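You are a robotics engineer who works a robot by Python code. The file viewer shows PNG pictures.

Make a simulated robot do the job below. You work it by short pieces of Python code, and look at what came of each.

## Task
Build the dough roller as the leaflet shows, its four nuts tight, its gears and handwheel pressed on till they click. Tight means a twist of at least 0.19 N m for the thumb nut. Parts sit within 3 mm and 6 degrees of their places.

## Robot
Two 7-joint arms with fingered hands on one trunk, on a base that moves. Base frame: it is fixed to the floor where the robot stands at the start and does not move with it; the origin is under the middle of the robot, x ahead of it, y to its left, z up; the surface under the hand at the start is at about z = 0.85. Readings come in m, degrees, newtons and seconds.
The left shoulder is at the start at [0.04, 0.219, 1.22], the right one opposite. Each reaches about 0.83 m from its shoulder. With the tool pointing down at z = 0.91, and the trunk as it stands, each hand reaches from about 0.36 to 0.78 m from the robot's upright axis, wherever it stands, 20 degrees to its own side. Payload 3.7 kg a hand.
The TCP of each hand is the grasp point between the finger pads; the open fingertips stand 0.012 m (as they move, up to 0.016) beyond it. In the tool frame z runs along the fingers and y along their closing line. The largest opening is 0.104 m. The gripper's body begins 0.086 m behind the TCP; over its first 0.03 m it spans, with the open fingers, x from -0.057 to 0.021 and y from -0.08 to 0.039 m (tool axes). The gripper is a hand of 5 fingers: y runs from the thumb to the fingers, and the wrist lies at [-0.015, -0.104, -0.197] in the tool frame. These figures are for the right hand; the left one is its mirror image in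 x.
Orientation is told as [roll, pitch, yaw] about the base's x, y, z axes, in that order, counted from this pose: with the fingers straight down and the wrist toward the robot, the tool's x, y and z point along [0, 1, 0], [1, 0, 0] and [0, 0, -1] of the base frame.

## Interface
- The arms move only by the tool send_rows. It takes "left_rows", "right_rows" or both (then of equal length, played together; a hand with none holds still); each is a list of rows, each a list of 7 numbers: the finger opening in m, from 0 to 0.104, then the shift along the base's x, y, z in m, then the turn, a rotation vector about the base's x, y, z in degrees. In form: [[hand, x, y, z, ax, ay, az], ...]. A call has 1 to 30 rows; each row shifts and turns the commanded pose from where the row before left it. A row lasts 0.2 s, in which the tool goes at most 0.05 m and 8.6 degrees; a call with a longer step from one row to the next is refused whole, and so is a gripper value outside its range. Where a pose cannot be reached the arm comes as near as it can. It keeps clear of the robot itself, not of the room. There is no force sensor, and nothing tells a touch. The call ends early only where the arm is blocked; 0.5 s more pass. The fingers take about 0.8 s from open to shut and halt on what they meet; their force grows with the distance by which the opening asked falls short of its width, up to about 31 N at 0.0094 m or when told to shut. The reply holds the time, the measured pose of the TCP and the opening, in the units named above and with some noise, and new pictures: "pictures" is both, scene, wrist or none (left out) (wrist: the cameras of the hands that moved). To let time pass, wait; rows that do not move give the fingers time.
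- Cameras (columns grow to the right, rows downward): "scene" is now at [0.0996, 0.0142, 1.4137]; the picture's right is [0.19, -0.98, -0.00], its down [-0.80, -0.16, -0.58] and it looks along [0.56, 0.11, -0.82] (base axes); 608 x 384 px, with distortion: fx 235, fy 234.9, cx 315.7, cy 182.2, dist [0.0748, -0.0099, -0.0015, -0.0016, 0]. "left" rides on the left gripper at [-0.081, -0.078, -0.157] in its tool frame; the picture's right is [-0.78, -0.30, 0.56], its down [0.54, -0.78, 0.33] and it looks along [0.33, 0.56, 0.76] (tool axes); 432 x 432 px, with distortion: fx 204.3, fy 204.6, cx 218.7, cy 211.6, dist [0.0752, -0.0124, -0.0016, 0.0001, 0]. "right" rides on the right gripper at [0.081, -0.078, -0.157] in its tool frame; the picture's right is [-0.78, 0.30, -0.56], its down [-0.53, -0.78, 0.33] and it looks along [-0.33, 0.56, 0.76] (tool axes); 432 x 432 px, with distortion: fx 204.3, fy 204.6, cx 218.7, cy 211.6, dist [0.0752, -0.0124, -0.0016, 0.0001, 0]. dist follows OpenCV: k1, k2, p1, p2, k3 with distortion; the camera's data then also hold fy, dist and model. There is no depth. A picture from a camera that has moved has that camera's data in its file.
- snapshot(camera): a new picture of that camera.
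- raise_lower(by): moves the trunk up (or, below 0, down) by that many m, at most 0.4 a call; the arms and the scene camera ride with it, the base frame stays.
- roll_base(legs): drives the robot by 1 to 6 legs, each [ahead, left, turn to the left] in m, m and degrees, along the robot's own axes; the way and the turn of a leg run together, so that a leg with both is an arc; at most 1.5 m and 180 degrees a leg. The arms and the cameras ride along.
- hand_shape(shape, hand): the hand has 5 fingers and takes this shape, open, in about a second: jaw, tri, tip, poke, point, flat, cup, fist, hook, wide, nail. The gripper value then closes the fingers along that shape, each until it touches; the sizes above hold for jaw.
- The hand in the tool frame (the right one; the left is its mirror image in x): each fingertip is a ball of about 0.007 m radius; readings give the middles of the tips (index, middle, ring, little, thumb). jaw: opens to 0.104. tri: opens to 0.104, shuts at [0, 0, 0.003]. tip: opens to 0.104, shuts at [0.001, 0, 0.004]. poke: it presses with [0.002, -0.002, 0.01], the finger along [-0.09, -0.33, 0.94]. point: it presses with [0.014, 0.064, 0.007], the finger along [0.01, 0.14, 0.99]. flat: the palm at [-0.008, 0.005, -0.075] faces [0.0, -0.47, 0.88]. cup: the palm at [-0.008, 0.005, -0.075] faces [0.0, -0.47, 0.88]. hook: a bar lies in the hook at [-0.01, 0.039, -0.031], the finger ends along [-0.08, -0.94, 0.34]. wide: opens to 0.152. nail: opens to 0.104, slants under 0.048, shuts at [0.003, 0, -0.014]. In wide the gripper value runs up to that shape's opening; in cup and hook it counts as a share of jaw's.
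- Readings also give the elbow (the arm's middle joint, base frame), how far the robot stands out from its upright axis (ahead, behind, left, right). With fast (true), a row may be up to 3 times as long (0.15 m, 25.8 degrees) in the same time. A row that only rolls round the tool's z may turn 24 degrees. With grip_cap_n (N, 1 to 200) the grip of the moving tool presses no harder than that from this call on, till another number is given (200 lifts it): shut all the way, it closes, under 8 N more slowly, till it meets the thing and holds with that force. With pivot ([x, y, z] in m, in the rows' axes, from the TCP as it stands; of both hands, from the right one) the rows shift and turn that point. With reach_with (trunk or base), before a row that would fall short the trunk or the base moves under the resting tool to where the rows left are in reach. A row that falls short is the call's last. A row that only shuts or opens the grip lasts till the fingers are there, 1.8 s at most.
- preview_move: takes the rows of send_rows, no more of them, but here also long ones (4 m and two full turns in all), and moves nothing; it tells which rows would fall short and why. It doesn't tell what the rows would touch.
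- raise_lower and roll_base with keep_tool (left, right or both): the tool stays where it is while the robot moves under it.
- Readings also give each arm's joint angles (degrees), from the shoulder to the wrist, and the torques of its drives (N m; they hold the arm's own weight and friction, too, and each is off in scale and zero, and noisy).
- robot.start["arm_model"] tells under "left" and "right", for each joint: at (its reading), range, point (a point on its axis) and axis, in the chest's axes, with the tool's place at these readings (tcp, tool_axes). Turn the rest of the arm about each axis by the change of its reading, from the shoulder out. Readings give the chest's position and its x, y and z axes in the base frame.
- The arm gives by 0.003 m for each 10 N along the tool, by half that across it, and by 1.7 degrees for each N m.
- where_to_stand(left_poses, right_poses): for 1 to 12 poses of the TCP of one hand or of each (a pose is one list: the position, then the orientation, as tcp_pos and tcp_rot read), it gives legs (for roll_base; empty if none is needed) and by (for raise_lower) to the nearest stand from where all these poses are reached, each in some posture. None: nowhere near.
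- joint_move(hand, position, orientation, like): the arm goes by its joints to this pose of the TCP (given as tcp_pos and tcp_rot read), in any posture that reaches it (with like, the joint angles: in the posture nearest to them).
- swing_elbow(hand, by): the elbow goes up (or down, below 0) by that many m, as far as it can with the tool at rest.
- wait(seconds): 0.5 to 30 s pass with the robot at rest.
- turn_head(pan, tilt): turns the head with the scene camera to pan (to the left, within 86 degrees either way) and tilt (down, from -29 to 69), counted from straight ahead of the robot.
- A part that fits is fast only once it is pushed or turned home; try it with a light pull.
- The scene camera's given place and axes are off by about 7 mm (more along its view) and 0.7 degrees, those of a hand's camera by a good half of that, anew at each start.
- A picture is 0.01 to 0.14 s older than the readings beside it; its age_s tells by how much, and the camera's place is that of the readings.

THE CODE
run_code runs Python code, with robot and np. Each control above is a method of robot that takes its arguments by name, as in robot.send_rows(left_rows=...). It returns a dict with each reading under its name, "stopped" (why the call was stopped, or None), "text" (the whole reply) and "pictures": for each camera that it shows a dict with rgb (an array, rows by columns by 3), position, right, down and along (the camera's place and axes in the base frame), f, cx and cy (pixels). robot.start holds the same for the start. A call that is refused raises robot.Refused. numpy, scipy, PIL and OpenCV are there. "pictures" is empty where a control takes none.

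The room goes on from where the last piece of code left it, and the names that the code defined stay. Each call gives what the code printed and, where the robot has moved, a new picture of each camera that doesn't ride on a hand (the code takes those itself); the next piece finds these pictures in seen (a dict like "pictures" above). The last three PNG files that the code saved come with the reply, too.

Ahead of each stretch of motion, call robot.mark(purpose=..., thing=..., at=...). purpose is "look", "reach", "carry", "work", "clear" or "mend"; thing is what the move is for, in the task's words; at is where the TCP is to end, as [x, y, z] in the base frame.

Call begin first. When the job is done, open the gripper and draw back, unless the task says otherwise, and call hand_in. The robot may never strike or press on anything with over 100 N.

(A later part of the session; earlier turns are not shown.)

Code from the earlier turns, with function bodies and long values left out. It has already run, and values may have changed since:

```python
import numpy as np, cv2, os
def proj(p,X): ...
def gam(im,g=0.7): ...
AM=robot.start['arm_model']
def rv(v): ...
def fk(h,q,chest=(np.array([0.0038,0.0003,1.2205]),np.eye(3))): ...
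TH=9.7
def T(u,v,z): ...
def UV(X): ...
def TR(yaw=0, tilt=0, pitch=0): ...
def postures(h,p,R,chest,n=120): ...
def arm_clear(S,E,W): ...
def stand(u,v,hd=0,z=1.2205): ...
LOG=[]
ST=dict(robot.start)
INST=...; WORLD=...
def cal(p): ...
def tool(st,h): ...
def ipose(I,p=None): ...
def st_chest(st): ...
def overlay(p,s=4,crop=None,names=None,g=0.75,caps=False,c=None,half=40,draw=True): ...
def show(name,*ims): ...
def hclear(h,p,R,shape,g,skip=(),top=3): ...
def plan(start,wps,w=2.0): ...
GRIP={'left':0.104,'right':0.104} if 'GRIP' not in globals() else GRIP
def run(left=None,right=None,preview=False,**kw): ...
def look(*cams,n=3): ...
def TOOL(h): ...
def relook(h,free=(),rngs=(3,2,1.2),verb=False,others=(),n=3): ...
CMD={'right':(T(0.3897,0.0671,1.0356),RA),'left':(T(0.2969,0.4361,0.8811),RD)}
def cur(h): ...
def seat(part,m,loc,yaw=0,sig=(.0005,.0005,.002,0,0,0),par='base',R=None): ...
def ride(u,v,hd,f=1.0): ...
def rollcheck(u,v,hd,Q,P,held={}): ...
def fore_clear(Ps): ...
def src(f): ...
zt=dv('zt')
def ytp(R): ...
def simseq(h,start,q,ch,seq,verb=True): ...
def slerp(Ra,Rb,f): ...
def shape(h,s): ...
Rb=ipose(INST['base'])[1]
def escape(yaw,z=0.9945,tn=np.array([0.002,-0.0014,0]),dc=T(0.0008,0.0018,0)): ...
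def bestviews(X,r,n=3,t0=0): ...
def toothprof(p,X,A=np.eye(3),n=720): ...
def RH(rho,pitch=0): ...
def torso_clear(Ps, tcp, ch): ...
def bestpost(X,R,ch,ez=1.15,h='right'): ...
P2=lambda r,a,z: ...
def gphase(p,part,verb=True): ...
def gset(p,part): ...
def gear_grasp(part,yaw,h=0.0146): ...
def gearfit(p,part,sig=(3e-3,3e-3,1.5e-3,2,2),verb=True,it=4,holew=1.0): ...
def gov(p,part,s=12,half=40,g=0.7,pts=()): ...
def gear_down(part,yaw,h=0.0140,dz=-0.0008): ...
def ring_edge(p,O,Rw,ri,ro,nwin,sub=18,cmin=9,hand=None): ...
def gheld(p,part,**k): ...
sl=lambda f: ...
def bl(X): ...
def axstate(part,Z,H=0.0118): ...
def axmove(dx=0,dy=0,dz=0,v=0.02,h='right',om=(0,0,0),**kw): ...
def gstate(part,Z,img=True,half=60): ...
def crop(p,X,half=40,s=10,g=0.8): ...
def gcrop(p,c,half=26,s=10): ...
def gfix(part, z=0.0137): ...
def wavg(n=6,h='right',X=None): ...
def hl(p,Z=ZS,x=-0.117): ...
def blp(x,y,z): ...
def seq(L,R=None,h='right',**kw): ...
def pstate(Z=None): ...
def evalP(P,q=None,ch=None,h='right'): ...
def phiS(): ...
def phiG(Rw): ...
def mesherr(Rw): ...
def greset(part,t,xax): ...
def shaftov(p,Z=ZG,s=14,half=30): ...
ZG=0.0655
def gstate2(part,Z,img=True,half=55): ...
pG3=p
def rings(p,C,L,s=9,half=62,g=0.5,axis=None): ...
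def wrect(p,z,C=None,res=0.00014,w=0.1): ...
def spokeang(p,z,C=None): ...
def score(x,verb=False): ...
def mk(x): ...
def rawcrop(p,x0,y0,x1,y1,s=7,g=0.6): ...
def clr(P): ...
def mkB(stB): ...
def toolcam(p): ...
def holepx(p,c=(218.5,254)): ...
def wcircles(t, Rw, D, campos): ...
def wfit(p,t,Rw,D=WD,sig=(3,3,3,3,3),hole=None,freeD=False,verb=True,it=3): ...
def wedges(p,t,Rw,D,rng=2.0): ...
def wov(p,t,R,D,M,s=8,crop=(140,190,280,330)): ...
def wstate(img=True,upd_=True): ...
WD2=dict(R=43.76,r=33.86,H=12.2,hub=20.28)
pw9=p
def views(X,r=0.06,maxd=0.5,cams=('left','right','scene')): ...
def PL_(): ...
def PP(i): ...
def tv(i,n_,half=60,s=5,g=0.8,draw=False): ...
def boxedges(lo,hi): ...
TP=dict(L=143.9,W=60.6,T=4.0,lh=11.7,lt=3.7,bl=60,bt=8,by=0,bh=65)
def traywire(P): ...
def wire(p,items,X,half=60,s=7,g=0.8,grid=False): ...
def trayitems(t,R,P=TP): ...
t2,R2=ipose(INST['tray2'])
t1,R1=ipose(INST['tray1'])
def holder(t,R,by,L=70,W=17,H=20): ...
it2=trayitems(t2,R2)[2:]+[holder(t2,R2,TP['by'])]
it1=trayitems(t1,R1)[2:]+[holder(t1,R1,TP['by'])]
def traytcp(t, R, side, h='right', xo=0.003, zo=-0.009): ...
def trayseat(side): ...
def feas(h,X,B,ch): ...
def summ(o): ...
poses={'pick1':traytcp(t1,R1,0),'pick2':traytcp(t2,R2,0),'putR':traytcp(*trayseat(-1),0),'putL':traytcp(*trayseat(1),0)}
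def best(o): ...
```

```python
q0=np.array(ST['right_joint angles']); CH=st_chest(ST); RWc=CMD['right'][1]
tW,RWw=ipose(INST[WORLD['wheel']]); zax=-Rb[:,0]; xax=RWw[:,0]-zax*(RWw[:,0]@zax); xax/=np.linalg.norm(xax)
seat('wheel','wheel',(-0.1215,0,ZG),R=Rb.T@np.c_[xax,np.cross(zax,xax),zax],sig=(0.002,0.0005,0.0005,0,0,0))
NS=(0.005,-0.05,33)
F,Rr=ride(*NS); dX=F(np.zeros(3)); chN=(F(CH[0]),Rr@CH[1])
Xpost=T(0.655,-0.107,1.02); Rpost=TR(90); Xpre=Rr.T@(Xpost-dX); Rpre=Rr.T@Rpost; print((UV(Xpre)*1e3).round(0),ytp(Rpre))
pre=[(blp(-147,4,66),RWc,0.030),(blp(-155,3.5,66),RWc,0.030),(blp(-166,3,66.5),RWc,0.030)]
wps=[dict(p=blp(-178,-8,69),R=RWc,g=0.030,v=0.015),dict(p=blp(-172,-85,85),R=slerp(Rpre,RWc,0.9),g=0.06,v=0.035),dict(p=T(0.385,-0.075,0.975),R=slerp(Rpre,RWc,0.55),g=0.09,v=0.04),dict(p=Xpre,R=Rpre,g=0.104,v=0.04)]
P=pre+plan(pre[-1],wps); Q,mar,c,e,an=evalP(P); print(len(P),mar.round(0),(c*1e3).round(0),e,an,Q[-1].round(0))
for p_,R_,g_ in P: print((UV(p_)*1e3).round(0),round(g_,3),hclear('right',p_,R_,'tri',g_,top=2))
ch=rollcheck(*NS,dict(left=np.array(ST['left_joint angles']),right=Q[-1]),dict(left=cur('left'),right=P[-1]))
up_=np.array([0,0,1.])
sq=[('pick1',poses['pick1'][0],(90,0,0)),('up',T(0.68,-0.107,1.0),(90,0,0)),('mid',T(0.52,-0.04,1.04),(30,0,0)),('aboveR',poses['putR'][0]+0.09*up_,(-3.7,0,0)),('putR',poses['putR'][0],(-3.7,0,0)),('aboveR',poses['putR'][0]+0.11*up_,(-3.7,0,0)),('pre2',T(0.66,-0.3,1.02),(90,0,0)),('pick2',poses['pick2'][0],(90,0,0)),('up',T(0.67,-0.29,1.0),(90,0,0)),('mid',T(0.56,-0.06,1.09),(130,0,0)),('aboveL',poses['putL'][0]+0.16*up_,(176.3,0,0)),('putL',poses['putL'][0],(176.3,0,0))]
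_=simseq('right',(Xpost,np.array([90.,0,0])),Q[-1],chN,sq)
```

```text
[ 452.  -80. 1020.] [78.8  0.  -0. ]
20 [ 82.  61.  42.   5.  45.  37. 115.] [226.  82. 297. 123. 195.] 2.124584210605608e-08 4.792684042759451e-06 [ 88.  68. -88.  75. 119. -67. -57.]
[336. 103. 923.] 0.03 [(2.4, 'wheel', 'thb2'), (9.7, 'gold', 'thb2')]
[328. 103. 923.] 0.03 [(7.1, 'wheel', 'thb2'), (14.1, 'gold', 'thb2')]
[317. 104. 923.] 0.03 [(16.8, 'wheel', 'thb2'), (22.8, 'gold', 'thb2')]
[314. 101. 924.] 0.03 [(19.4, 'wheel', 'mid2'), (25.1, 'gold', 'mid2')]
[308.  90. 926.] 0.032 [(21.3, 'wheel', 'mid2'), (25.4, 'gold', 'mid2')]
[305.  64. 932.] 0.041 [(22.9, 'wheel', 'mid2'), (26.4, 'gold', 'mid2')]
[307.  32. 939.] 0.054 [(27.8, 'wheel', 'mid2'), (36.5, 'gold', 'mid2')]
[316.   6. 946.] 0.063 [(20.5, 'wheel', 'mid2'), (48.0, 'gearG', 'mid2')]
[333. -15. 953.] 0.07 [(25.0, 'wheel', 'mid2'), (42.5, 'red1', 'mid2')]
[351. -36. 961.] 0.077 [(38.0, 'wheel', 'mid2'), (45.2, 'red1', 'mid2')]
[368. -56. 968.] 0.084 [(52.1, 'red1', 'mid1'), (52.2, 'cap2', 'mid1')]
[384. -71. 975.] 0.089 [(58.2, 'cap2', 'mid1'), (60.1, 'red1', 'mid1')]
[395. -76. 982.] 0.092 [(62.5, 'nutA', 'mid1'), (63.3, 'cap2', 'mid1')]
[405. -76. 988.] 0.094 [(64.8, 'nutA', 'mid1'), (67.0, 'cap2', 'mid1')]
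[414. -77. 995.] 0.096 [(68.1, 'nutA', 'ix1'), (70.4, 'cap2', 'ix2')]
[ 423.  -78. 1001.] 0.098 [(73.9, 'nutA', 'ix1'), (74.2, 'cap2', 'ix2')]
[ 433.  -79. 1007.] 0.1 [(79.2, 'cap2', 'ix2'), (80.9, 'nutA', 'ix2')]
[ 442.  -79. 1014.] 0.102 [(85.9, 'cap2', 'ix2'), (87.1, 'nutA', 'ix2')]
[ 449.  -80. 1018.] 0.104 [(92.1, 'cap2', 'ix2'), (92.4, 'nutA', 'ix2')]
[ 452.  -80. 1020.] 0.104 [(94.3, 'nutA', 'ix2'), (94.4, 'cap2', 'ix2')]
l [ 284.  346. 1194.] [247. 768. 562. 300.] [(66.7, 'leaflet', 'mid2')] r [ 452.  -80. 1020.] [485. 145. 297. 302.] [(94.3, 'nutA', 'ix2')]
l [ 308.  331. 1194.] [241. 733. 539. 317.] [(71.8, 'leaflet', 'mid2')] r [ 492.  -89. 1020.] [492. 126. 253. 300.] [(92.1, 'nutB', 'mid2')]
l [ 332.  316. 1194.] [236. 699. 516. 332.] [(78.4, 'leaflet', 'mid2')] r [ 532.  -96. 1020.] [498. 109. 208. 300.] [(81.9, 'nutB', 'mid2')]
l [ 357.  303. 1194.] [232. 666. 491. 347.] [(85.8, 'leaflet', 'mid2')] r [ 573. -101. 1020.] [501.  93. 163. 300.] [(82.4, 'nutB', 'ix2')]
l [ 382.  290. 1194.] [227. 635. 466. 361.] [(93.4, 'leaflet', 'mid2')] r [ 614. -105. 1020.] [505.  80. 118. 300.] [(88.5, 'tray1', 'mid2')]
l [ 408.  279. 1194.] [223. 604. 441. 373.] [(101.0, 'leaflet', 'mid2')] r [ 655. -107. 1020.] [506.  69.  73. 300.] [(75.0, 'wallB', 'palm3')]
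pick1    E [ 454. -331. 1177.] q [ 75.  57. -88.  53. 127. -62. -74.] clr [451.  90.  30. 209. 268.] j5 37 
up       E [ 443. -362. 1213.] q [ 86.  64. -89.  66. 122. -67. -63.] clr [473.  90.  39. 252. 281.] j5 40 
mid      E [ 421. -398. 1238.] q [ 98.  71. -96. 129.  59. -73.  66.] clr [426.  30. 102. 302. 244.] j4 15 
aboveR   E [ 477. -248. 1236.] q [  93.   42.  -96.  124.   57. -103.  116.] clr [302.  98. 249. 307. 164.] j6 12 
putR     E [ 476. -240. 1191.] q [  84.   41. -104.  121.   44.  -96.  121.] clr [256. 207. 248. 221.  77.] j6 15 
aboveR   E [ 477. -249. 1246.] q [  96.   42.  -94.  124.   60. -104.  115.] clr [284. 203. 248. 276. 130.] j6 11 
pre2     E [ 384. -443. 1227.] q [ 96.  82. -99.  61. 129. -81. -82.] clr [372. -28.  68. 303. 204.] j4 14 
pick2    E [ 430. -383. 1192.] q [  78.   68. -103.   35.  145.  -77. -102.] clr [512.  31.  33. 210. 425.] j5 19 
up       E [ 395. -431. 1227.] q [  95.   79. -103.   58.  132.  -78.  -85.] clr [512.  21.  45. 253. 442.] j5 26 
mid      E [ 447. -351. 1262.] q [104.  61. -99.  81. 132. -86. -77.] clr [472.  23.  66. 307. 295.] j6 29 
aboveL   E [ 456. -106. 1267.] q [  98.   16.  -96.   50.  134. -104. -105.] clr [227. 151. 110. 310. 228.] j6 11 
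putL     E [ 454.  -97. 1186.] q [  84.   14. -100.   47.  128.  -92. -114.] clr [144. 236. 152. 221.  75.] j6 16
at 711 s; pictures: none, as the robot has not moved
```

```python
sq=[('pick1',poses['pick1'][0],(90,0,0)),('up',T(0.68,-0.107,1.0),(90,0,0)),('mid',T(0.56,-0.02,1.04),(35,0,0)),('aboveR',poses['putR'][0]+0.09*up_,(-3.7,0,0)),('putR',poses['putR'][0],(-3.7,0,0)),('aboveR',poses['putR'][0]+0.11*up_,(-3.7,0,0)),('via',T(0.65,-0.1,1.02),(55,0,0)),('pre2',T(0.675,-0.3,0.99),(90,0,0)),('pick2',poses['pick2'][0],(90,0,0)),('up',T(0.69,-0.29,0.98),(90,0,0)),('mid',T(0.62,-0.06,1.07),(125,0,0)),('aboveL',poses['putL'][0]+0.16*up_,(176.3,0,0)),('putL',poses['putL'][0],(176.3,0,0))]
for NS in ((0.005,-0.035,35),(0.005,-0.02,38),(0.005,-0.04,38)):
    F,Rr=ride(*NS); chN=(F(CH[0]),Rr@CH[1]); dX=F(np.zeros(3)); Xpre=Rr.T@(Xpost-dX); Rpre=Rr.T@Rpost
    wps=[dict(p=blp(-178,-8,69),R=RWc,g=0.030,v=0.015),dict(p=blp(-172,-85,85),R=slerp(Rpre,RWc,0.9),g=0.06,v=0.035),dict(p=T(0.385,-0.075,0.975),R=slerp(Rpre,RWc,0.55),g=0.09,v=0.04),dict(p=Xpre,R=Rpre,g=0.104,v=0.04)]
    P=pre+plan(pre[-1],wps); Q,mar,c,e,an=evalP(P); print(NS,(UV(Xpre)*1e3).round(0),mar.round(0),(c*1e3).round(0))
    _=simseq('right',(Xpost,np.array([90.,0,0])),Q[-1],chN,sq)
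```

```text
(0.005, -0.035, 35) [ 441. -116. 1020.] [ 83.  60.  42.   5.  44.  37. 114.] [226.  82. 311. 123. 195.]
pick1    E [ 453. -327. 1182.] q [ 75.  62. -89.  56. 128. -62. -76.] clr [451.  95.  30. 209. 267.] j5 36 
up       E [ 441. -357. 1215.] q [ 86.  69. -90.  68. 123. -68. -64.] clr [473.  95.  39. 252. 281.] j5 39 
mid      E [ 426. -380. 1235.] q [ 97.  74. -95. 122.  63. -66.  54.] clr [415.  53. 103. 303. 240.] j4 22 
aboveR   E [ 480. -247. 1233.] q [  93.   48.  -96.  128.   57. -104.  116.] clr [302. 103. 246. 307. 164.] j6 11 
putR     E [ 480. -239. 1190.] q [  83.   46. -103.  125.   43.  -97.  121.] clr [256. 208. 245. 221.  77.] j6 15 
aboveR   E [ 480. -248. 1243.] q [  95.   48.  -94.  128.   60. -105.  115.] clr [284. 204. 245. 276. 130.] j6 10 
via      E [ 402. -409. 1227.] q [ 94.  81. -96.  97.  94. -51.  -5.] clr [361.  43. 141. 306. 199.] j4 15 
pre2     E [ 398. -413. 1220.] q [ 88.  82. -96.  53. 132. -81. -90.] clr [494.  22.  53. 285. 321.] j5 32 
pick2    E [ 431. -369. 1190.] q [  75.   71.  -99.   34.  145.  -79. -104.] clr [494.  56.  33. 210. 416.] j5 19 
up       E [ 414. -395. 1218.] q [  88.   77. -100.   47.  135.  -81.  -92.] clr [494.  57.  35. 243. 431.] j5 24 
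mid      E [ 460. -316. 1249.] q [ 99.  60. -96.  67. 130. -89. -83.] clr [467.  58.  39. 293. 297.] j6 26 
aboveL   E [ 471. -113. 1263.] q [  98.   23.  -93.   58.  132. -103. -101.] clr [227. 164.  65. 309. 226.] j6 12 
putL     E [ 469. -106. 1185.] q [  83.   22.  -98.   55.  126.  -90. -111.] clr [144. 257. 152. 221.  75.] j6 17 
(0.005, -0.02, 38) [ 425. -163. 1020.] [ 83.  59.  42.   5.  43.  37. 112.] [226.  79. 333. 123. 195.]
pick1    E [ 453. -322. 1189.] q [ 75.  69. -91.  59. 131. -61. -78.] clr [451. 101.  30. 209. 267.] j5 33 
up       E [ 438. -351. 1217.] q [ 86.  76. -90.  70. 124. -68. -65.] clr [472. 101.  39. 252. 281.] j5 37 
mid      E [ 417. -378. 1228.] q [ 94.  82. -91. 125.  64. -67.  51.] clr [415.  59. 103. 303. 240.] j4 19 
aboveR   E [ 484. -246. 1224.] q [  90.   55.  -93.  133.   55. -106.  116.] clr [302. 103. 242. 305. 164.] j6 9 
putR     E [ 483. -240. 1184.] q [  80.   53. -101.  129.   41.  -98.  121.] clr [256. 208. 242. 221.  77.] j4 12 
aboveR   E [ 484. -246. 1233.] q [  93.   55.  -91.  133.   59. -107.  115.] clr [284. 206. 242. 276. 130.] j6 8 
via      E [ 395. -402. 1224.] q [ 92.  88. -93.  99.  95. -52.  -8.] clr [361.  50. 141. 305. 199.] j4 11 
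pre2     E [ 398. -398. 1220.] q [ 89.  87. -97.  52. 133. -83. -92.] clr [472.  34.  53. 285. 321.] j5 31 
pick2    E [ 435. -352. 1194.] q [  75.   75. -103.   32.  149.  -81. -107.] clr [472.  58.  33. 210. 403.] j5 15 
up       E [ 415. -380. 1220.] q [  90.   82. -102.   46.  136.  -82.  -94.] clr [472.  66.  35. 243. 423.] j5 22 
mid      E [ 459. -314. 1247.] q [101.  68. -97.  71. 130. -89. -83.] clr [467.  70.  39. 293. 296.] j6 26 
aboveL   E [ 486. -119. 1265.] q [  99.   32.  -94.   67.  133. -101.  -99.] clr [227. 164.  65. 308. 226.] j6 14 
putL     E [ 485. -111. 1190.] q [  84.   30.  -99.   64.  126.  -88. -109.] clr [144. 280. 152. 221.  75.] j6 19 
(0.005, -0.04, 38) [ 431. -144. 1020.] [ 83.  60.  42.   5.  44.  37. 115.] [226.  80. 327. 123. 195.]
pick1    E [ 457. -333. 1187.] q [ 75.  67. -90.  59. 130. -60. -75.] clr [451.  90.  30. 209. 268.] j5 34 
up       E [ 444. -362. 1217.] q [ 86.  74. -90.  71. 123. -67. -63.] clr [473.  90.  39. 252. 281.] j5 38 
mid      E [ 431. -381. 1230.] q [ 95.  78. -93. 124.  63. -68.  54.] clr [415.  51. 103. 303. 240.] j4 20 
aboveR   E [ 489. -244. 1227.] q [  91.   51.  -94.  130.   56. -106.  117.] clr [302. 104. 237. 306. 164.] j6 9 
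putR     E [ 487. -238. 1185.] q [  81.   49. -102.  126.   42.  -99.  122.] clr [256. 210. 238. 221.  77.] j6 13 
aboveR   E [ 488. -244. 1236.] q [  93.   51.  -92.  130.   59. -107.  116.] clr [284. 208. 237. 276. 130.] j6 8 
via      E [ 405. -411. 1225.] q [ 93.  85. -94.  99.  93. -52.  -4.] clr [361.  41. 141. 305. 199.] j4 14 
pre2     E [ 399. -418. 1221.] q [ 89.  87. -97.  56. 132. -81. -89.] clr [489.  19.  53. 285. 321.] j5 32 
pick2    E [ 432. -377. 1198.] q [  76.   77. -103.   38.  147.  -77. -104.] clr [489.  51.  33. 210. 422.] j5 17 
up       E [ 415. -401. 1220.] q [  90.   83. -101.   50.  135.  -80.  -91.] clr [489.  51.  35. 243. 435.] j5 23 
mid      E [ 465. -321. 1247.] q [100.  65. -96.  70. 130. -88. -81.] clr [467.  53.  39. 293. 297.] j6 27 
aboveL   E [ 482. -118. 1263.] q [  98.   28.  -94.   62.  133. -101. -100.] clr [227. 159.  65. 308. 226.] j6 14 
putL     E [ 480. -110. 1187.] q [  83.   26.  -98.   59.  126.  -89. -110.] clr [144. 260. 152. 221.  75.] j6 18
at 711 s; pictures: none, as the robot has not moved
```

```python
NS=(0.005,-0.025,36)
F,Rr=ride(*NS); chN=(F(CH[0]),Rr@CH[1]); dX=F(np.zeros(3)); Xpre=Rr.T@(Xpost-dX); Rpre=Rr.T@Rpost
wps=[dict(p=blp(-178,-8,69),R=RWc,g=0.030,v=0.015),dict(p=blp(-172,-85,85),R=slerp(Rpre,RWc,0.9),g=0.06,v=0.035),dict(p=T(0.385,-0.085,0.975),R=slerp(Rpre,RWc,0.55),g=0.09,v=0.04),dict(p=Xpre,R=Rpre,g=0.104,v=0.04)]
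P=pre+plan(pre[-1],wps); Q,mar,c,e,an=evalP(P); print(NS,(UV(Xpre)*1e3).round(0),mar.round(0),(c*1e3).round(0),min(hclear('right',p_,R_,'tri',g_,top=1)[0] for p_,R_,g_ in P[3:]))
robot.mark(purpose='clear',thing='handwheel',at=[float(x) for x in blp(-166,3,66.5)])
seq([(0,-143,4.0,66),(0.028,-143,4.0,66)])
p=relook('right'); pw10=p; t,R=ipose(INST[WORLD['wheel']]); t,R,D2,M=wfit(p,t,R,WD2,sig=(1,1,1.5,2,2)); print(((bl(t)-[0,0,ZG])*1e3).round(2),np.degrees(Rb.T@-R[:,2])[1:].round(1))
show('b.png',rawcrop(pw9,185,220,255,290,s=12),rawcrop(p,185,220,255,290,s=12))
run(right=P,preview=True)
```

```text
(0.005, -0.025, 36) [ 435. -137. 1020.] [ 83.  59.  42.   5.  44.  37. 113.] [226.  77. 319. 123. 195.] (19.4, 'wheel', 'mid2')
right uvz [340.5 102.6 921.3] rpy [-86.7  33.1  87.3] gap 0.0295 E [ 203. -228. 1099.] q [57.8, 48.6, -104.1, 124.2, -23.0, -73.2, -14.0] t 712.6
   off [ 0.4 -0.5 -1.5] [-0.1 -0.  -0.1]
p427 n 32 [ 6 19  2  5] x [ 0.84 -0.21 -1.5   1.23  0.23 -0.15 -0.   -0.    0.   -0.  ] sd [0.21 0.07 0.32 0.37 0.33 0.05] rms 0.49
[-120.01    0.76   -0.22] [-0.2 -1.2]
20 rows: every row is in reach
at 713 s; pictures: scene, b.png
```

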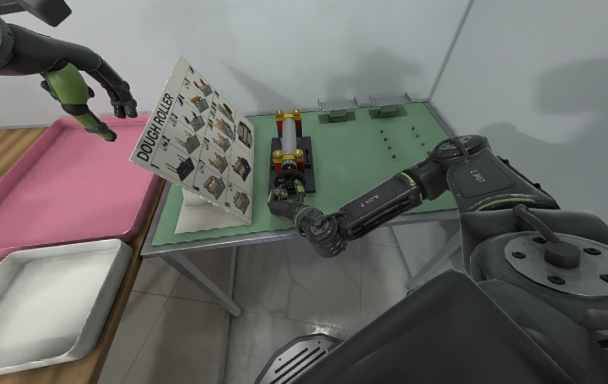

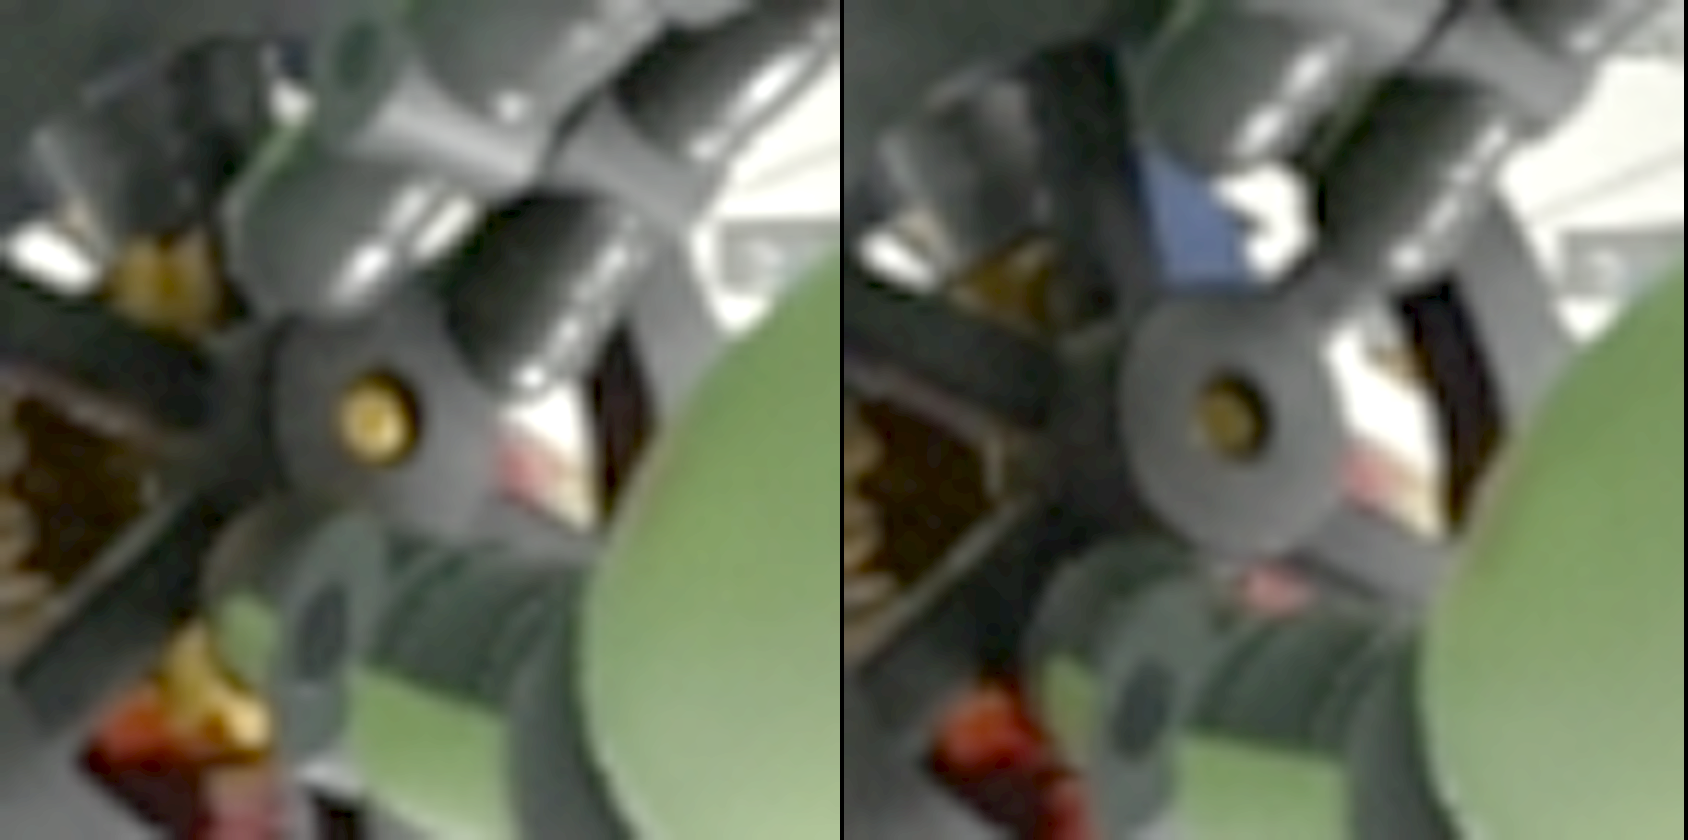

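```python
robot.mark(purpose='reach',thing='first tray',at=[float(x) for x in poses['pick1'][0]])
run(right=P)
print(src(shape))
r=shape('right','wide'); print(ST['right_finger_gap'],ST['right_fingertips'],GRIP)
ch=rollcheck(*NS,dict(left=np.array(ST['left_joint angles']),right=np.array(ST['right_joint angles'])),dict(left=cur('left'),right=cur('right'))) if False else None
p=relook('right'); show('a.png',overlay(p,3))
ps=look('scene'); ps=ps[0] if isinstance(ps,(list,tuple)) else ps
show('c.png',overlay(ps,8,c=tool(ST,'right')[0],half=60,draw=False),overlay(ps,14,c=blp(-120,0,70),half=32,draw=False))
```

```text
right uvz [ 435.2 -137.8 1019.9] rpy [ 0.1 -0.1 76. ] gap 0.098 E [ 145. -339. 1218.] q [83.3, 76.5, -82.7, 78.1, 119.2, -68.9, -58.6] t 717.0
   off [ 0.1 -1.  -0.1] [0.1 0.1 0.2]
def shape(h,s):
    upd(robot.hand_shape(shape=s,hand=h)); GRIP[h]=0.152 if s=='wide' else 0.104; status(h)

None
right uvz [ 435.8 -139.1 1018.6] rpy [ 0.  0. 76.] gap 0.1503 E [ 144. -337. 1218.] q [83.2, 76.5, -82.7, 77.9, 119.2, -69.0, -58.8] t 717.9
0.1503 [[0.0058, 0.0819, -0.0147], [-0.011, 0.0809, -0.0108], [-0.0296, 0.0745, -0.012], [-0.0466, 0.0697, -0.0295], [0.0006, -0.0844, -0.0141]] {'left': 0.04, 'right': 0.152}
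at 718 s; pictures: scene, a.png, c.png
```

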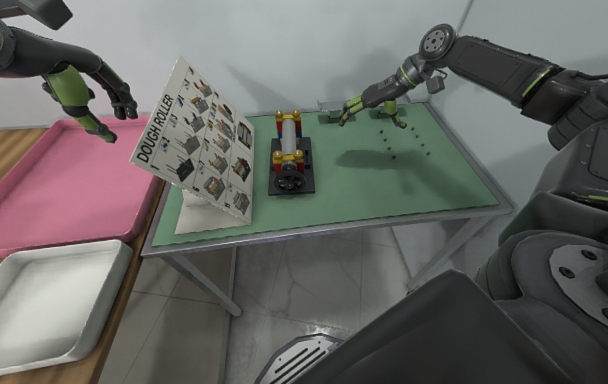

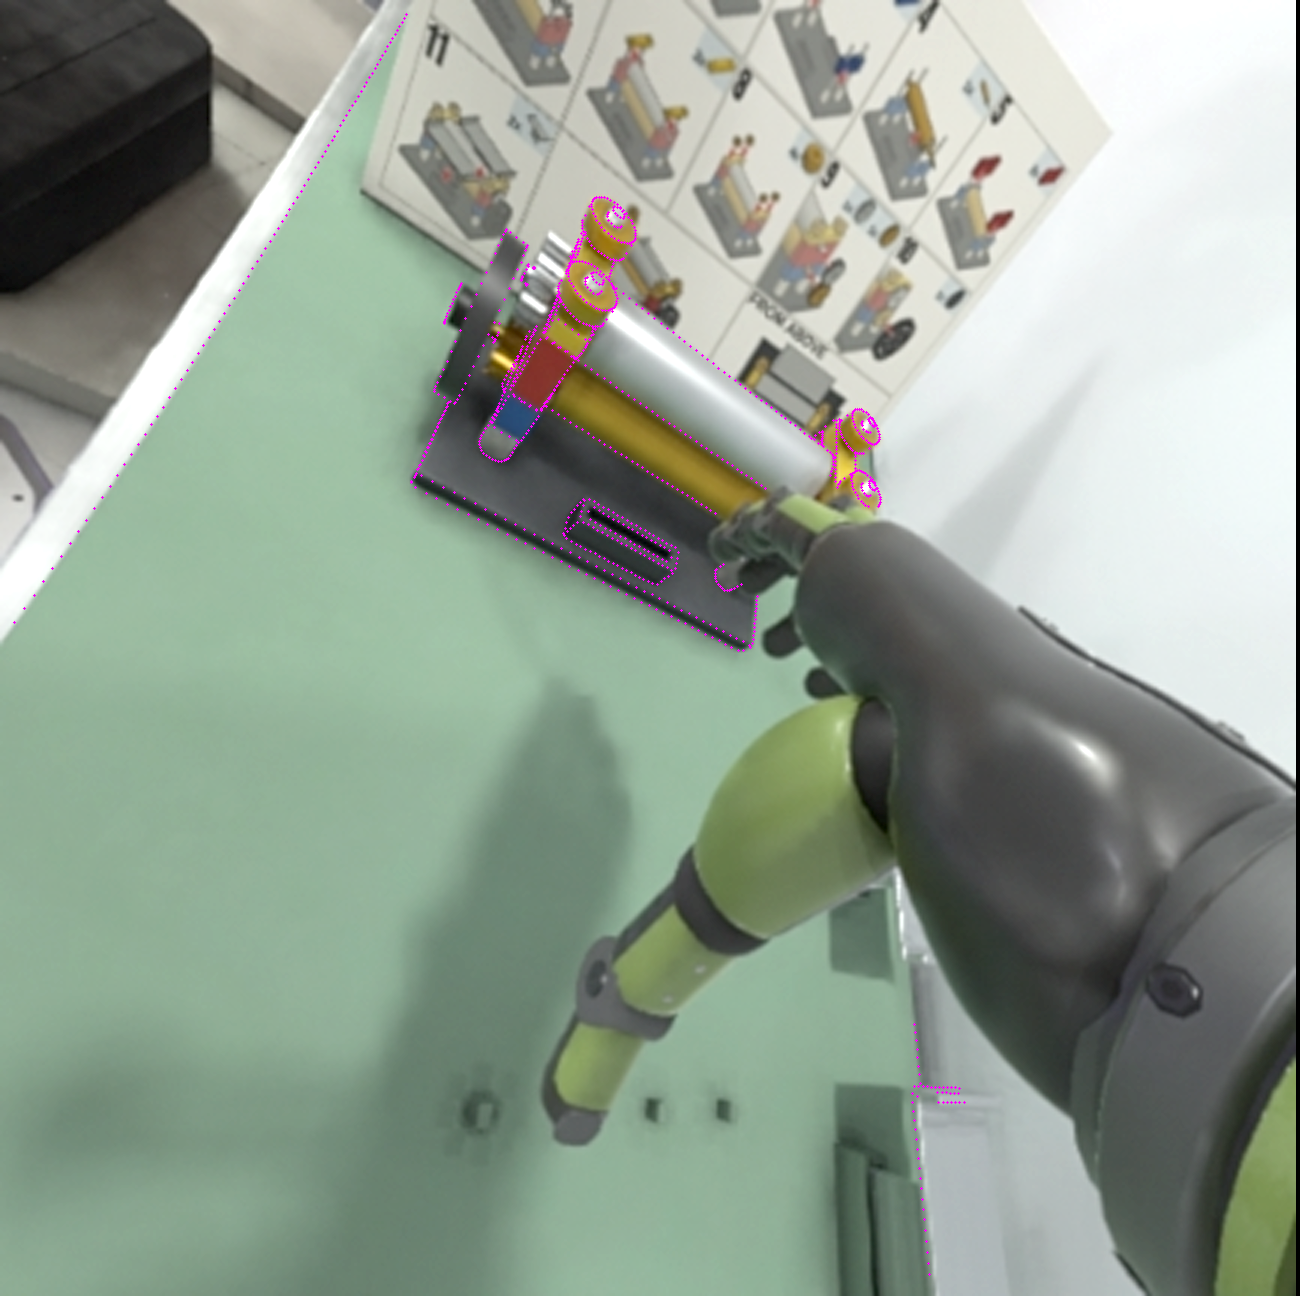

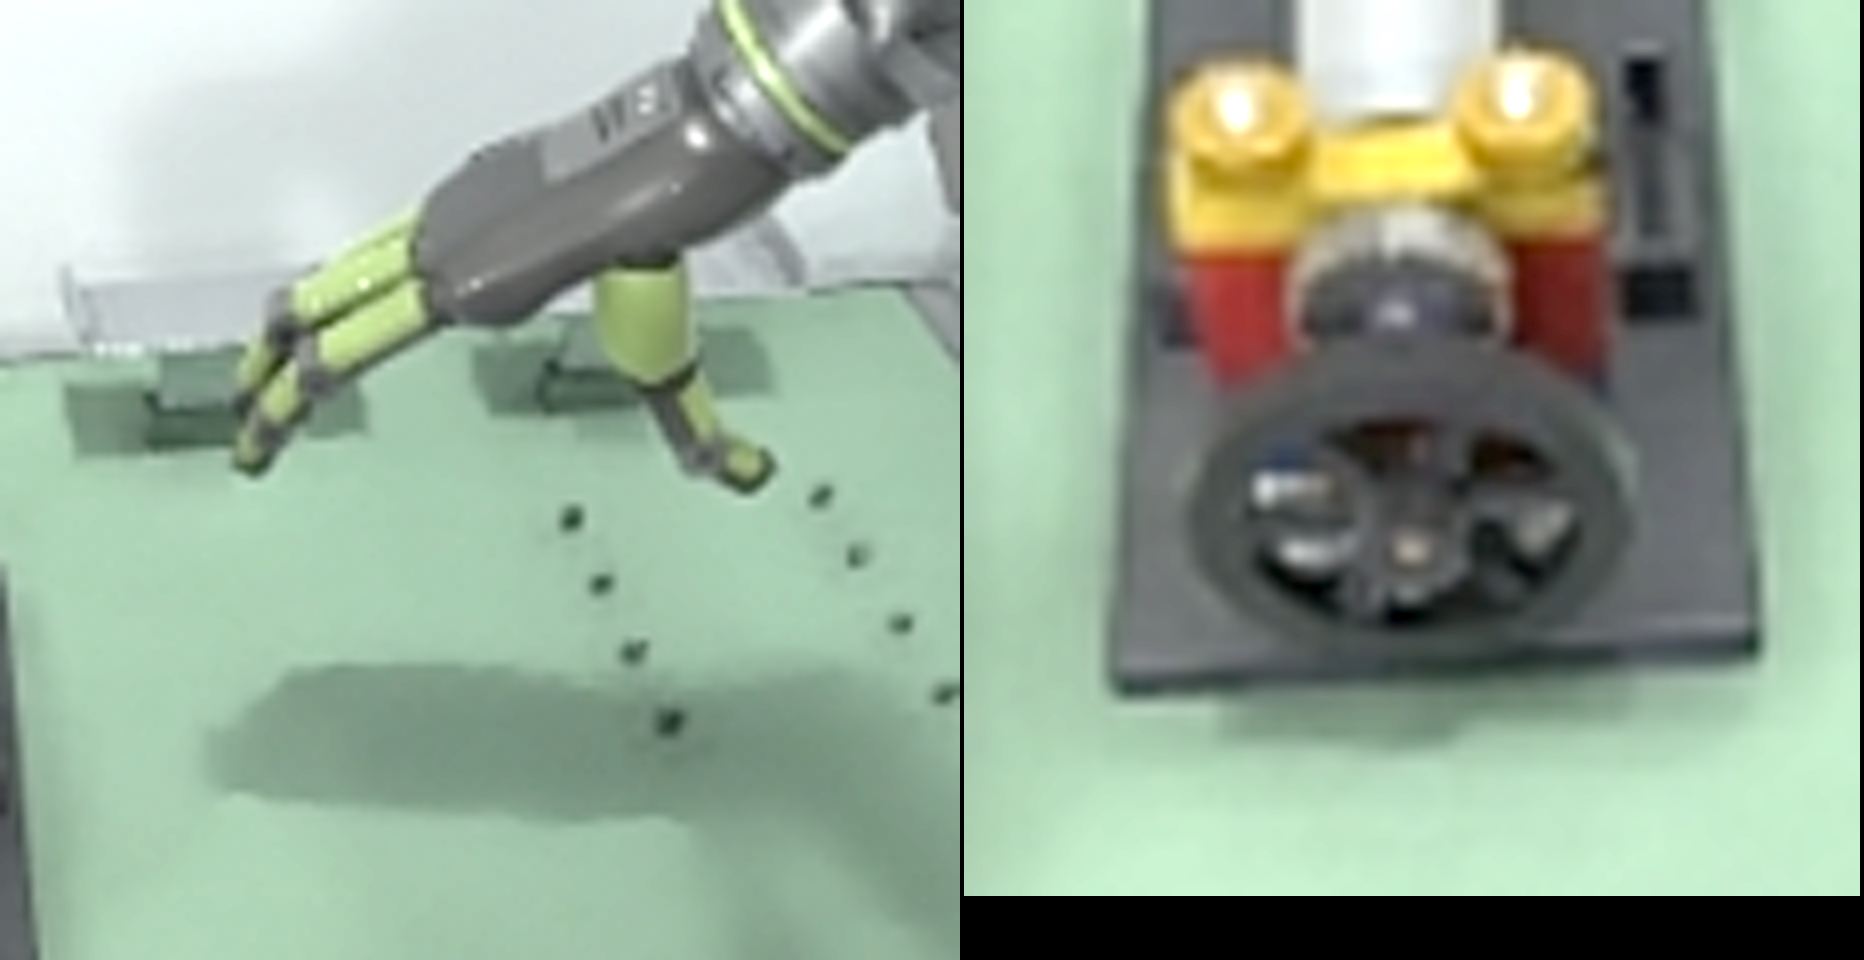

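```python
pWd=p; psWd=ps
def planeview(p,x=0.0,y0=-0.11,y1=0.11,z0=-0.13,z1=0.02,res=0.00025,tl=None):
    a,B=tl or tool(p['st'],'right'); ys=np.arange(y1,y0,-res); zs=np.arange(z0,z1,res); Y,Z=np.meshgrid(ys,zs)
    X=a+x*B[:,0]+Y[...,None]*B[:,1]+Z[...,None]*B[:,2]; uv=proj(cal(p),X.reshape(-1,3)).reshape(*Y.shape,2).astype(np.float32)
    im=gam(cv2.remap(p['rgb'],uv[...,0],uv[...,1],cv2.INTER_CUBIC),0.75).copy()
    for yy in np.arange(-100,101,20):
        c=int((y1-yy*1e-3)/res); im[::6,c]=(255,0,0); cv2.putText(im,str(yy),(c-12,12),0,0.4,(255,0,0),1)
    for zz in np.arange(-120,20,20):
        r=int((zz*1e-3-z0)/res); im[r,::6]=(255,0,0); cv2.putText(im,str(zz),(0,r),0,0.4,(255,0,0),1)
    for tp in np.array(p['st']['right_fingertips'])[[0,4]]: cv2.circle(im,(int((y1-tp[1])/res),int((tp[2]-z0)/res)),int(0.007/res),(0,255,255),1)
    return im
show('a.png',planeview(pWd,tl=TOOL('right')),planeview(psWd))
```

```text
at 718 s; pictures: a.png
```

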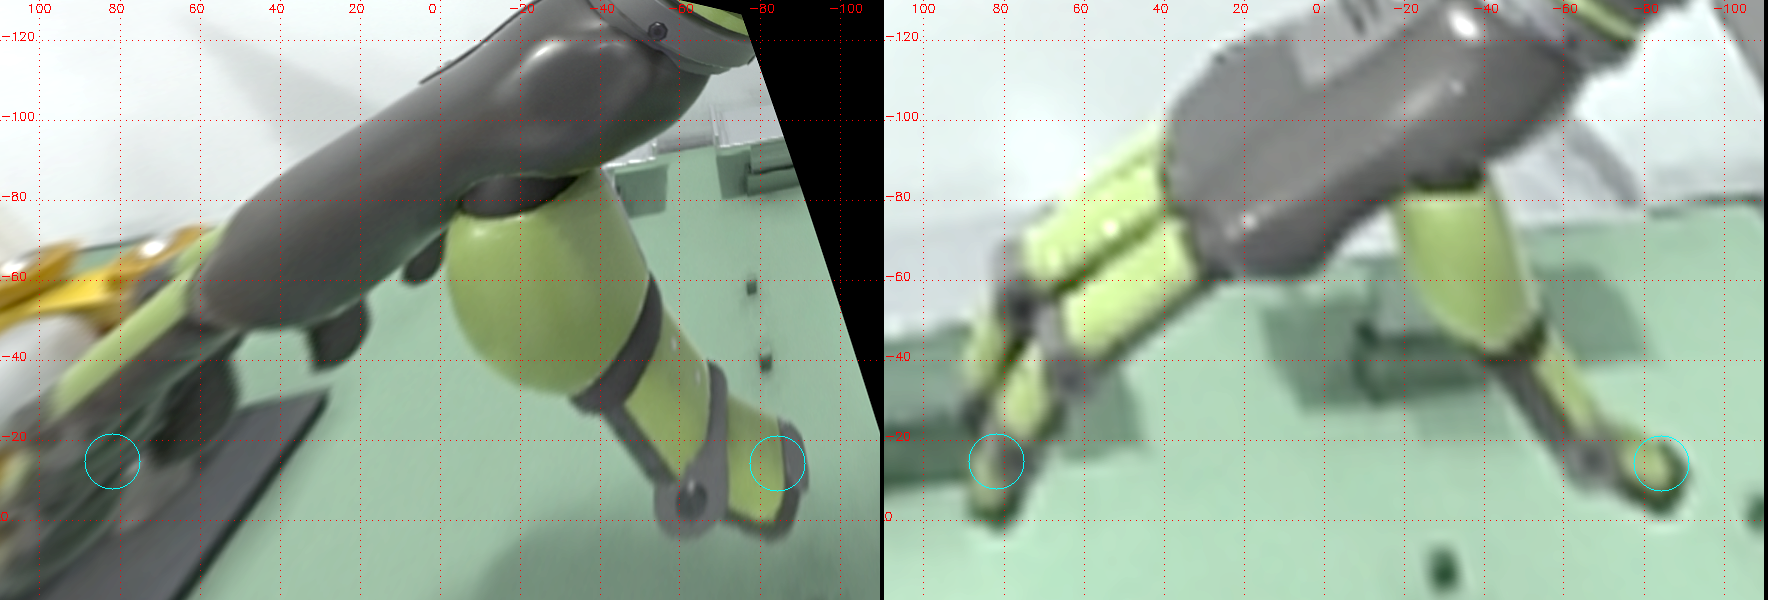

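```python
c_=[]
for x_ in PL_():
    st=x_['st']
    if x_['cam']!='scene' or st['right_shape']!='tri': continue
    a,B=tool(st,'right'); d=a-cal(x_)['position']; n=np.linalg.norm(d); c_.append((x_['id'],round(float(abs(d@B[:,0])/n),2),round(float(n),2),st['right_finger_gap']))
print(sorted(c_,key=lambda c:-c[1])[:12])
c2=sorted([(x_['st']['right_finger_gap'],x_['id']) for x_ in PL_() if x_['cam']=='right' and x_['st']['right_shape']=='tri'])[:14]; print(c2)
show('a.png',planeview(PP('p413'),y0=-0.06,y1=0.06,z0=-0.09,z1=0.03,res=0.00015,tl=PP('p413')['tools']['right']),planeview(pG3,y0=-0.06,y1=0.06,z0=-0.09,z1=0.03,res=0.00015,tl=pG3['tools']['right']))
```

```text
[('p102', 0.8, 0.62, 0.0321), ('p151', 0.79, 0.62, 0.032), ('p154', 0.77, 0.65, 0.0326), ('p157', 0.75, 0.66, 0.0326), ('p160', 0.73, 0.67, 0.0326), ('p163', 0.73, 0.67, 0.0582), ('p105', 0.71, 0.68, 0.0316), ('p108', 0.7, 0.69, 0.0316), ('p182', 0.69, 0.74, 0.03), ('p111', 0.68, 0.7, 0.0316), ('p114', 0.68, 0.7, 0.061), ('p235', 0.68, 0.59, 0.0161)]
[(0.0, 'p241'), (0.0043, 'p21'), (0.0044, 'p18'), (0.0046, 'p19'), (0.0047, 'p20'), (0.0063, 'p169'), (0.0067, 'p171'), (0.0067, 'p174'), (0.0067, 'p177'), (0.0072, 'p316'), (0.008, 'p13'), (0.0083, 'p168'), (0.0083, 'p33'), (0.0087, 'p298')]
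Traceback (most recent call last):
  File "code354", line 8, in <module>
    show('a.png',planeview(PP('p413'),y0=-0.06,y1=0.06,z0=-0.09,z1=0.03,res=0.00015,tl=PP('p413')['tools']['right']),planeview(pG3,y0=-0.06,y1=0.06,z0=-0.09,z1=0.03,res=0.00015,tl=pG3['tools']['right']))
                 ~~~~~~~~~^^^^^^^^^^^^^^^^^^^^^^^^^^^^^^^^^^^^^^^^^^^^^^^^^^^^^^^^^^^^^^^^^^^^^^^^^^^^^^^^^^^^^^^^^^
  File "code353", line 7, in planeview
    c=int((y1-yy*1e-3)/res); im[::6,c]=(255,0,0); cv2.putText(im,str(yy),(c-12,12),0,0.4,(255,0,0),1)
                             ~~^^^^^^^
IndexError: index 1066 is out of bounds for axis 1 with size 800
at 718 s; pictures: none, as the robot has not moved
```

```python
def planeview(p,x=0.0,y0=-0.11,y1=0.11,z0=-0.13,z1=0.02,res=0.00025,tl=None,step=10):
    a,B=tl or tool(p['st'],'right'); ys=np.arange(y1,y0,-res); zs=np.arange(z0,z1,res); Y,Z=np.meshgrid(ys,zs)
    X=a+x*B[:,0]+Y[...,None]*B[:,1]+Z[...,None]*B[:,2]; uv=proj(cal(p),X.reshape(-1,3)).reshape(*Y.shape,2).astype(np.float32)
    im=gam(cv2.remap(p['rgb'],uv[...,0],uv[...,1],cv2.INTER_CUBIC),0.75).copy()
    for yy in np.arange(-100,101,step):
        c=int((y1-yy*1e-3)/res)
        if 0<=c<im.shape[1]: im[::6,c]=(255,0,0); cv2.putText(im,str(yy),(c-12,12),0,0.4,(255,0,0),1)
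    for zz in np.arange(-120,40,step):
        r=int((zz*1e-3-z0)/res)
        if 0<=r<im.shape[0]: im[r,::6]=(255,0,0); cv2.putText(im,str(zz),(0,r),0,0.4,(255,0,0),1)
    for tp in np.array(p['st']['right_fingertips'])[[0,4]]: cv2.circle(im,(int((y1-tp[1])/res),int((tp[2]-z0)/res)),int(0.007/res),(0,255,255),1)
    return im
kw=dict(y0=-0.06,y1=0.06,z0=-0.09,z1=0.03,res=0.0002)
show('a.png',planeview(PP('p235'),**kw),planeview(PP('p102'),**kw),planeview(PP('p241'),tl=PP('p241')['tools']['right'],**kw))
```

```text
at 718 s; pictures: a.png
```

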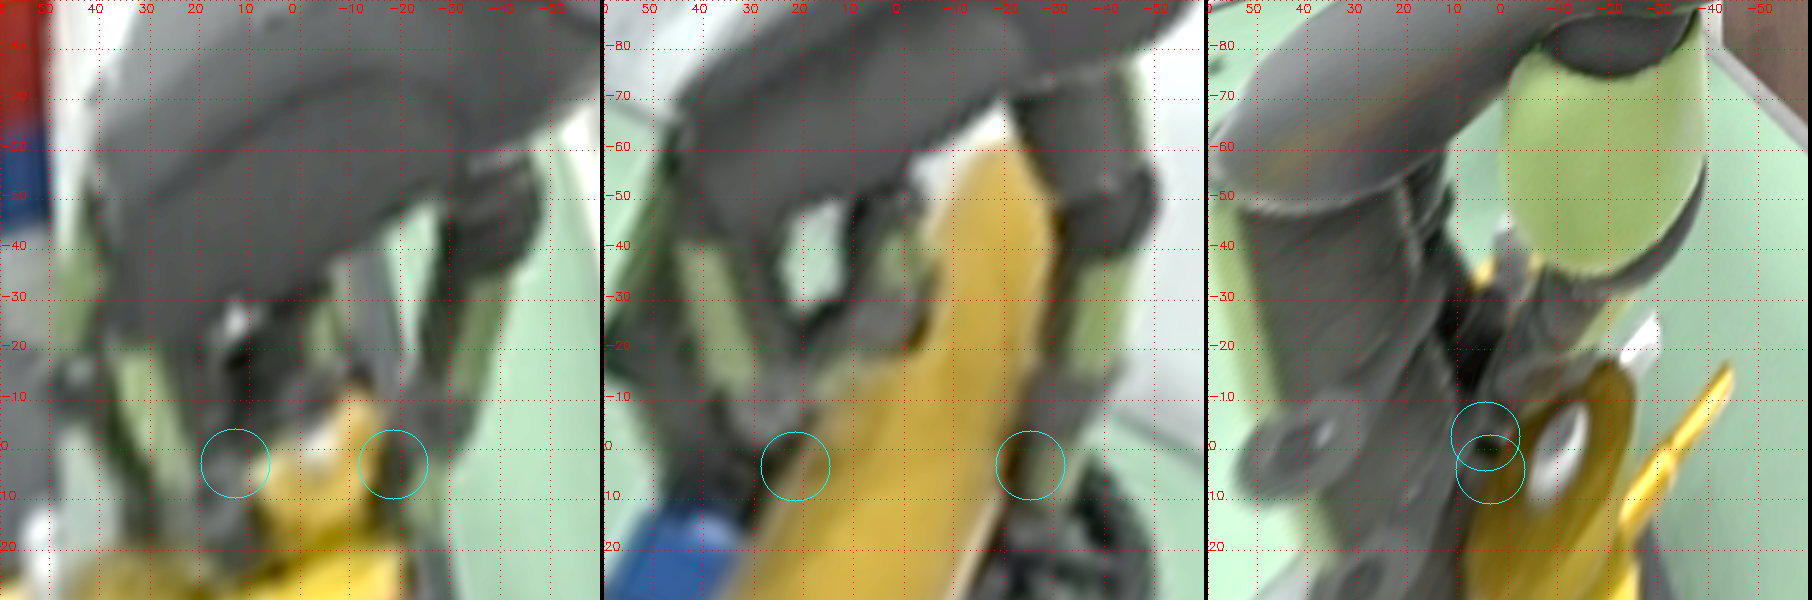

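```python
LAM=24.;YG=-7.
def lipgrasp(t,R,lam=LAM,yg=YG,dz=0):
    l=np.radians(lam); y=R@np.array([np.cos(l),0,-np.sin(l)]); z=-R@np.array([np.sin(l),0,np.cos(l)]); B=np.c_[np.cross(y,z),y,z]
    return t+R@np.array([72.35,yg,9.0+dz])*1e-3,B
poses={'pick1':lipgrasp(t1,R1),'pick2':lipgrasp(t2,R2),'putR':lipgrasp(*trayseat(-1)),'putL':lipgrasp(*trayseat(1))}
for k,(X,B) in poses.items(): print(k,(UV(X)*1e3).round(0),np.round(ytp(B)),hclear('right',X,B,'tri',0.004,skip=('tray1','tray2'),top=3))
q0=np.array(ST['right_joint angles']); CH=st_chest(ST)
sq=[('pick1',poses['pick1'][0],(90,0,-24)),('up',poses['pick1'][0]+0.08*up_,(90,0,-24)),('mid',T(0.63,0.0,1.04),(40,0,-24)),('aboveR',poses['putR'][0]+0.09*up_,(-3.7,0,-24)),('putR',poses['putR'][0],(-3.7,0,-24)),('aboveR',poses['putR'][0]+0.1*up_,(-3.7,0,-24)),('pre2',T(0.69,-0.23,0.99),(90,0,-24)),('pick2',poses['pick2'][0],(90,0,-24)),('up',poses['pick2'][0]+0.07*up_,(90,0,-24)),('mid',T(0.56,-0.04,1.09),(130,0,-24)),('aboveL',poses['putL'][0]+0.16*up_,(176.3,0,-24)),('putL',poses['putL'][0],(176.3,0,-24))]
for NS in ((0.005,0.0,30),(-0.02,0.0,33),(0.005,0.03,25)):
    F,Rr=ride(*NS); chN=(F(CH[0]),Rr@CH[1]); X0=F(CMD['right'][0]); a0=np.array(ytp(Rr@CMD['right'][1])); print(NS,(UV(X0)*1e3).round(0),a0.round(0))
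    _=simseq('right',(X0,a0),q0,chN,sq)
```

```text
pick1 [709. -34. 929.] [ 91.   3. -25.] [(17.3, 'wallB', 'palm3'), (57.2, 'table', 'mid2'), (110.7, 'base', 'ix2')]
pick2 [ 706. -234.  932.] [ 91.   1. -24.] [(22.9, 'wallB', 'palm3'), (60.8, 'table', 'mid2'), (228.4, 'base', 'ix1')]
putR [550.  19. 944.] [ -4.   0. -24.] [(9.2, 'red2', 'ix2'), (13.0, 'blue2', 'ix2'), (14.0, 'cap1', 'ix1')]
putL [415. 160. 944.] [176.  -0. -24.] [(9.6, 'red1', 'ix2'), (13.0, 'blue1', 'ix2'), (13.3, 'wheel', 'ix1')]
(0.005, 0.0, 30) [ 643. -149. 1020.] [84.  0. -0.]
pick1    E [ 469. -188. 1191.] q [ 83.  36. -91.  38. 102. -75. -60.] clr [333. 112.  19. 250. 179.] j4 36 
up       E [ 470. -196. 1229.] q [ 91.  37. -91.  41. 102. -83. -57.] clr [354. 256.  19. 290. 206.] j6 32 
mid      E [ 458. -260. 1255.] q [ 99.  49. -97.  78.  91. -79.  19.] clr [366. 192.  42. 308. 226.] j6 35 
aboveR   E [ 452. -276. 1264.] q [ 102.   52. -100.  100.   84.  -86.   82.] clr [340. 176. 147. 311. 211.] j6 29 
putR     E [ 456. -270. 1229.] q [  93.   51. -105.   99.   76.  -76.   85.] clr [294. 177. 209. 264. 124.] j6 34 
aboveR   E [ 451. -276. 1268.] q [ 103.   52. -100.  100.   85.  -87.   82.] clr [320. 176. 209. 310. 172.] j6 28 
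pre2     E [ 426. -336. 1228.] q [ 92.  64. -97.  56. 106. -82. -69.] clr [375. 102.  38. 306. 221.] j6 32 
pick2    E [ 439. -313. 1205.] q [ 85.  59. -97.  46. 109. -76. -76.] clr [479. 126.  22. 253. 315.] j6 36 
up       E [ 436. -319. 1232.] q [ 93.  61. -97.  49. 106. -84. -73.] clr [479. 133.  22. 288. 331.] j6 31 
mid      E [ 443. -297. 1268.] q [103.  56. -93.  91. 109. -92. -63.] clr [410. 116.  49. 309. 274.] j6 23 
aboveL   E [ 458. -116. 1291.] q [103.  22. -88.  91. 115. -93. -76.] clr [242. 181. 191. 312. 264.] j6 22 
putL     E [ 465. -114. 1211.] q [ 88.  22. -98.  93. 101. -78. -78.] clr [150. 278. 261. 264. 122.] j6 27 
(-0.02, 0.0, 33) [ 625. -116. 1020.] [87.  0. -0.]
pick1    E [ 453. -154. 1189.] q [ 83.  34. -91.  26. 104. -77. -67.] clr [333. 133.  19. 250. 176.] j4 24 
up       E [ 455. -166. 1229.] q [ 91.  36. -91.  31. 103. -85. -63.] clr [354. 286.  19. 290. 203.] j4 28 
mid      E [ 443. -249. 1254.] q [ 99.  51. -97.  73.  92. -79.  15.] clr [366. 203.  42. 308. 226.] j6 34 
aboveR   E [ 435. -271. 1262.] q [ 102.   55. -101.   97.   84.  -86.   78.] clr [340. 181. 147. 313. 211.] j6 29 
putR     E [ 439. -265. 1229.] q [  93.   54. -105.   96.   77.  -75.   81.] clr [294. 183. 209. 264. 124.] j6 34 
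aboveR   E [ 434. -271. 1265.] q [ 103.   55. -100.   97.   85.  -87.   78.] clr [320. 181. 209. 311. 172.] j6 28 
pre2     E [ 420. -312. 1227.] q [ 92.  64. -97.  48. 107. -83. -74.] clr [375. 119.  38. 307. 221.] j6 32 
pick2    E [ 433. -281. 1201.] q [ 84.  57. -97.  35. 111. -78. -82.] clr [477. 153.  22. 253. 313.] j4 33 
up       E [ 430. -289. 1231.] q [ 93.  59. -97.  38. 107. -86. -79.] clr [477. 163.  22. 288. 329.] j6 29 
mid      E [ 428. -288. 1267.] q [104.  58. -94.  87. 109. -93. -67.] clr [410. 133.  49. 310. 274.] j6 22 
aboveL   E [ 444. -117. 1290.] q [103.  27. -90.  90. 114. -94. -79.] clr [242. 188. 191. 314. 262.] j6 21 
putL     E [ 450. -115. 1212.] q [ 88.  27. -98.  92. 101. -79. -81.] clr [150. 286. 275. 264. 122.] j6 26 
(0.005, 0.03, 25) [ 628. -174. 1020.] [79.  0. -0.]
pick1    E [ 453. -155. 1189.] q [ 83.  28. -91.  28. 103. -77. -67.] clr [333. 100.  19. 250. 177.] j4 26 
up       E [ 455. -166. 1229.] q [ 91.  30. -91.  33. 103. -84. -63.] clr [354. 286.  19. 290. 204.] j4 30 
mid      E [ 440. -247. 1258.] q [ 99.  45. -97.  74.  93. -78.  14.] clr [366. 205.  42. 308. 226.] j6 34 
aboveR   E [ 431. -269. 1269.] q [ 103.   49. -102.   98.   85.  -84.   78.] clr [340. 183. 147. 313. 211.] j6 31 
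putR     E [ 437. -263. 1233.] q [  94.   48. -106.   97.   78.  -74.   81.] clr [294. 185. 209. 264. 124.] j6 36 
aboveR   E [ 430. -269. 1274.] q [ 104.   49. -101.   98.   86.  -85.   78.] clr [320. 183. 209. 312. 172.] j6 30 
pre2     E [ 418. -305. 1227.] q [ 92.  56. -96.  47. 107. -83. -75.] clr [375. 123.  38. 307. 221.] j6 32 
pick2    E [ 432. -274. 1199.] q [ 84.  50. -96.  34. 110. -79. -83.] clr [469. 160.  22. 253. 311.] j4 32 
up       E [ 429. -282. 1231.] q [ 92.  52. -96.  37. 107. -86. -80.] clr [469. 170.  22. 288. 327.] j6 29 
mid      E [ 424. -286. 1271.] q [103.  52. -93.  88. 110. -93. -68.] clr [410. 138.  49. 310. 274.] j6 22 
aboveL   E [ 445. -117. 1293.] q [103.  21. -88.  92. 115. -93. -79.] clr [242. 189. 191. 315. 264.] j6 22 
putL     E [ 452. -115. 1212.] q [ 88.  21. -98.  94. 101. -79. -80.] clr [150. 295. 274. 264. 122.] j6 27
at 718 s; pictures: none, as the robot has not moved
```

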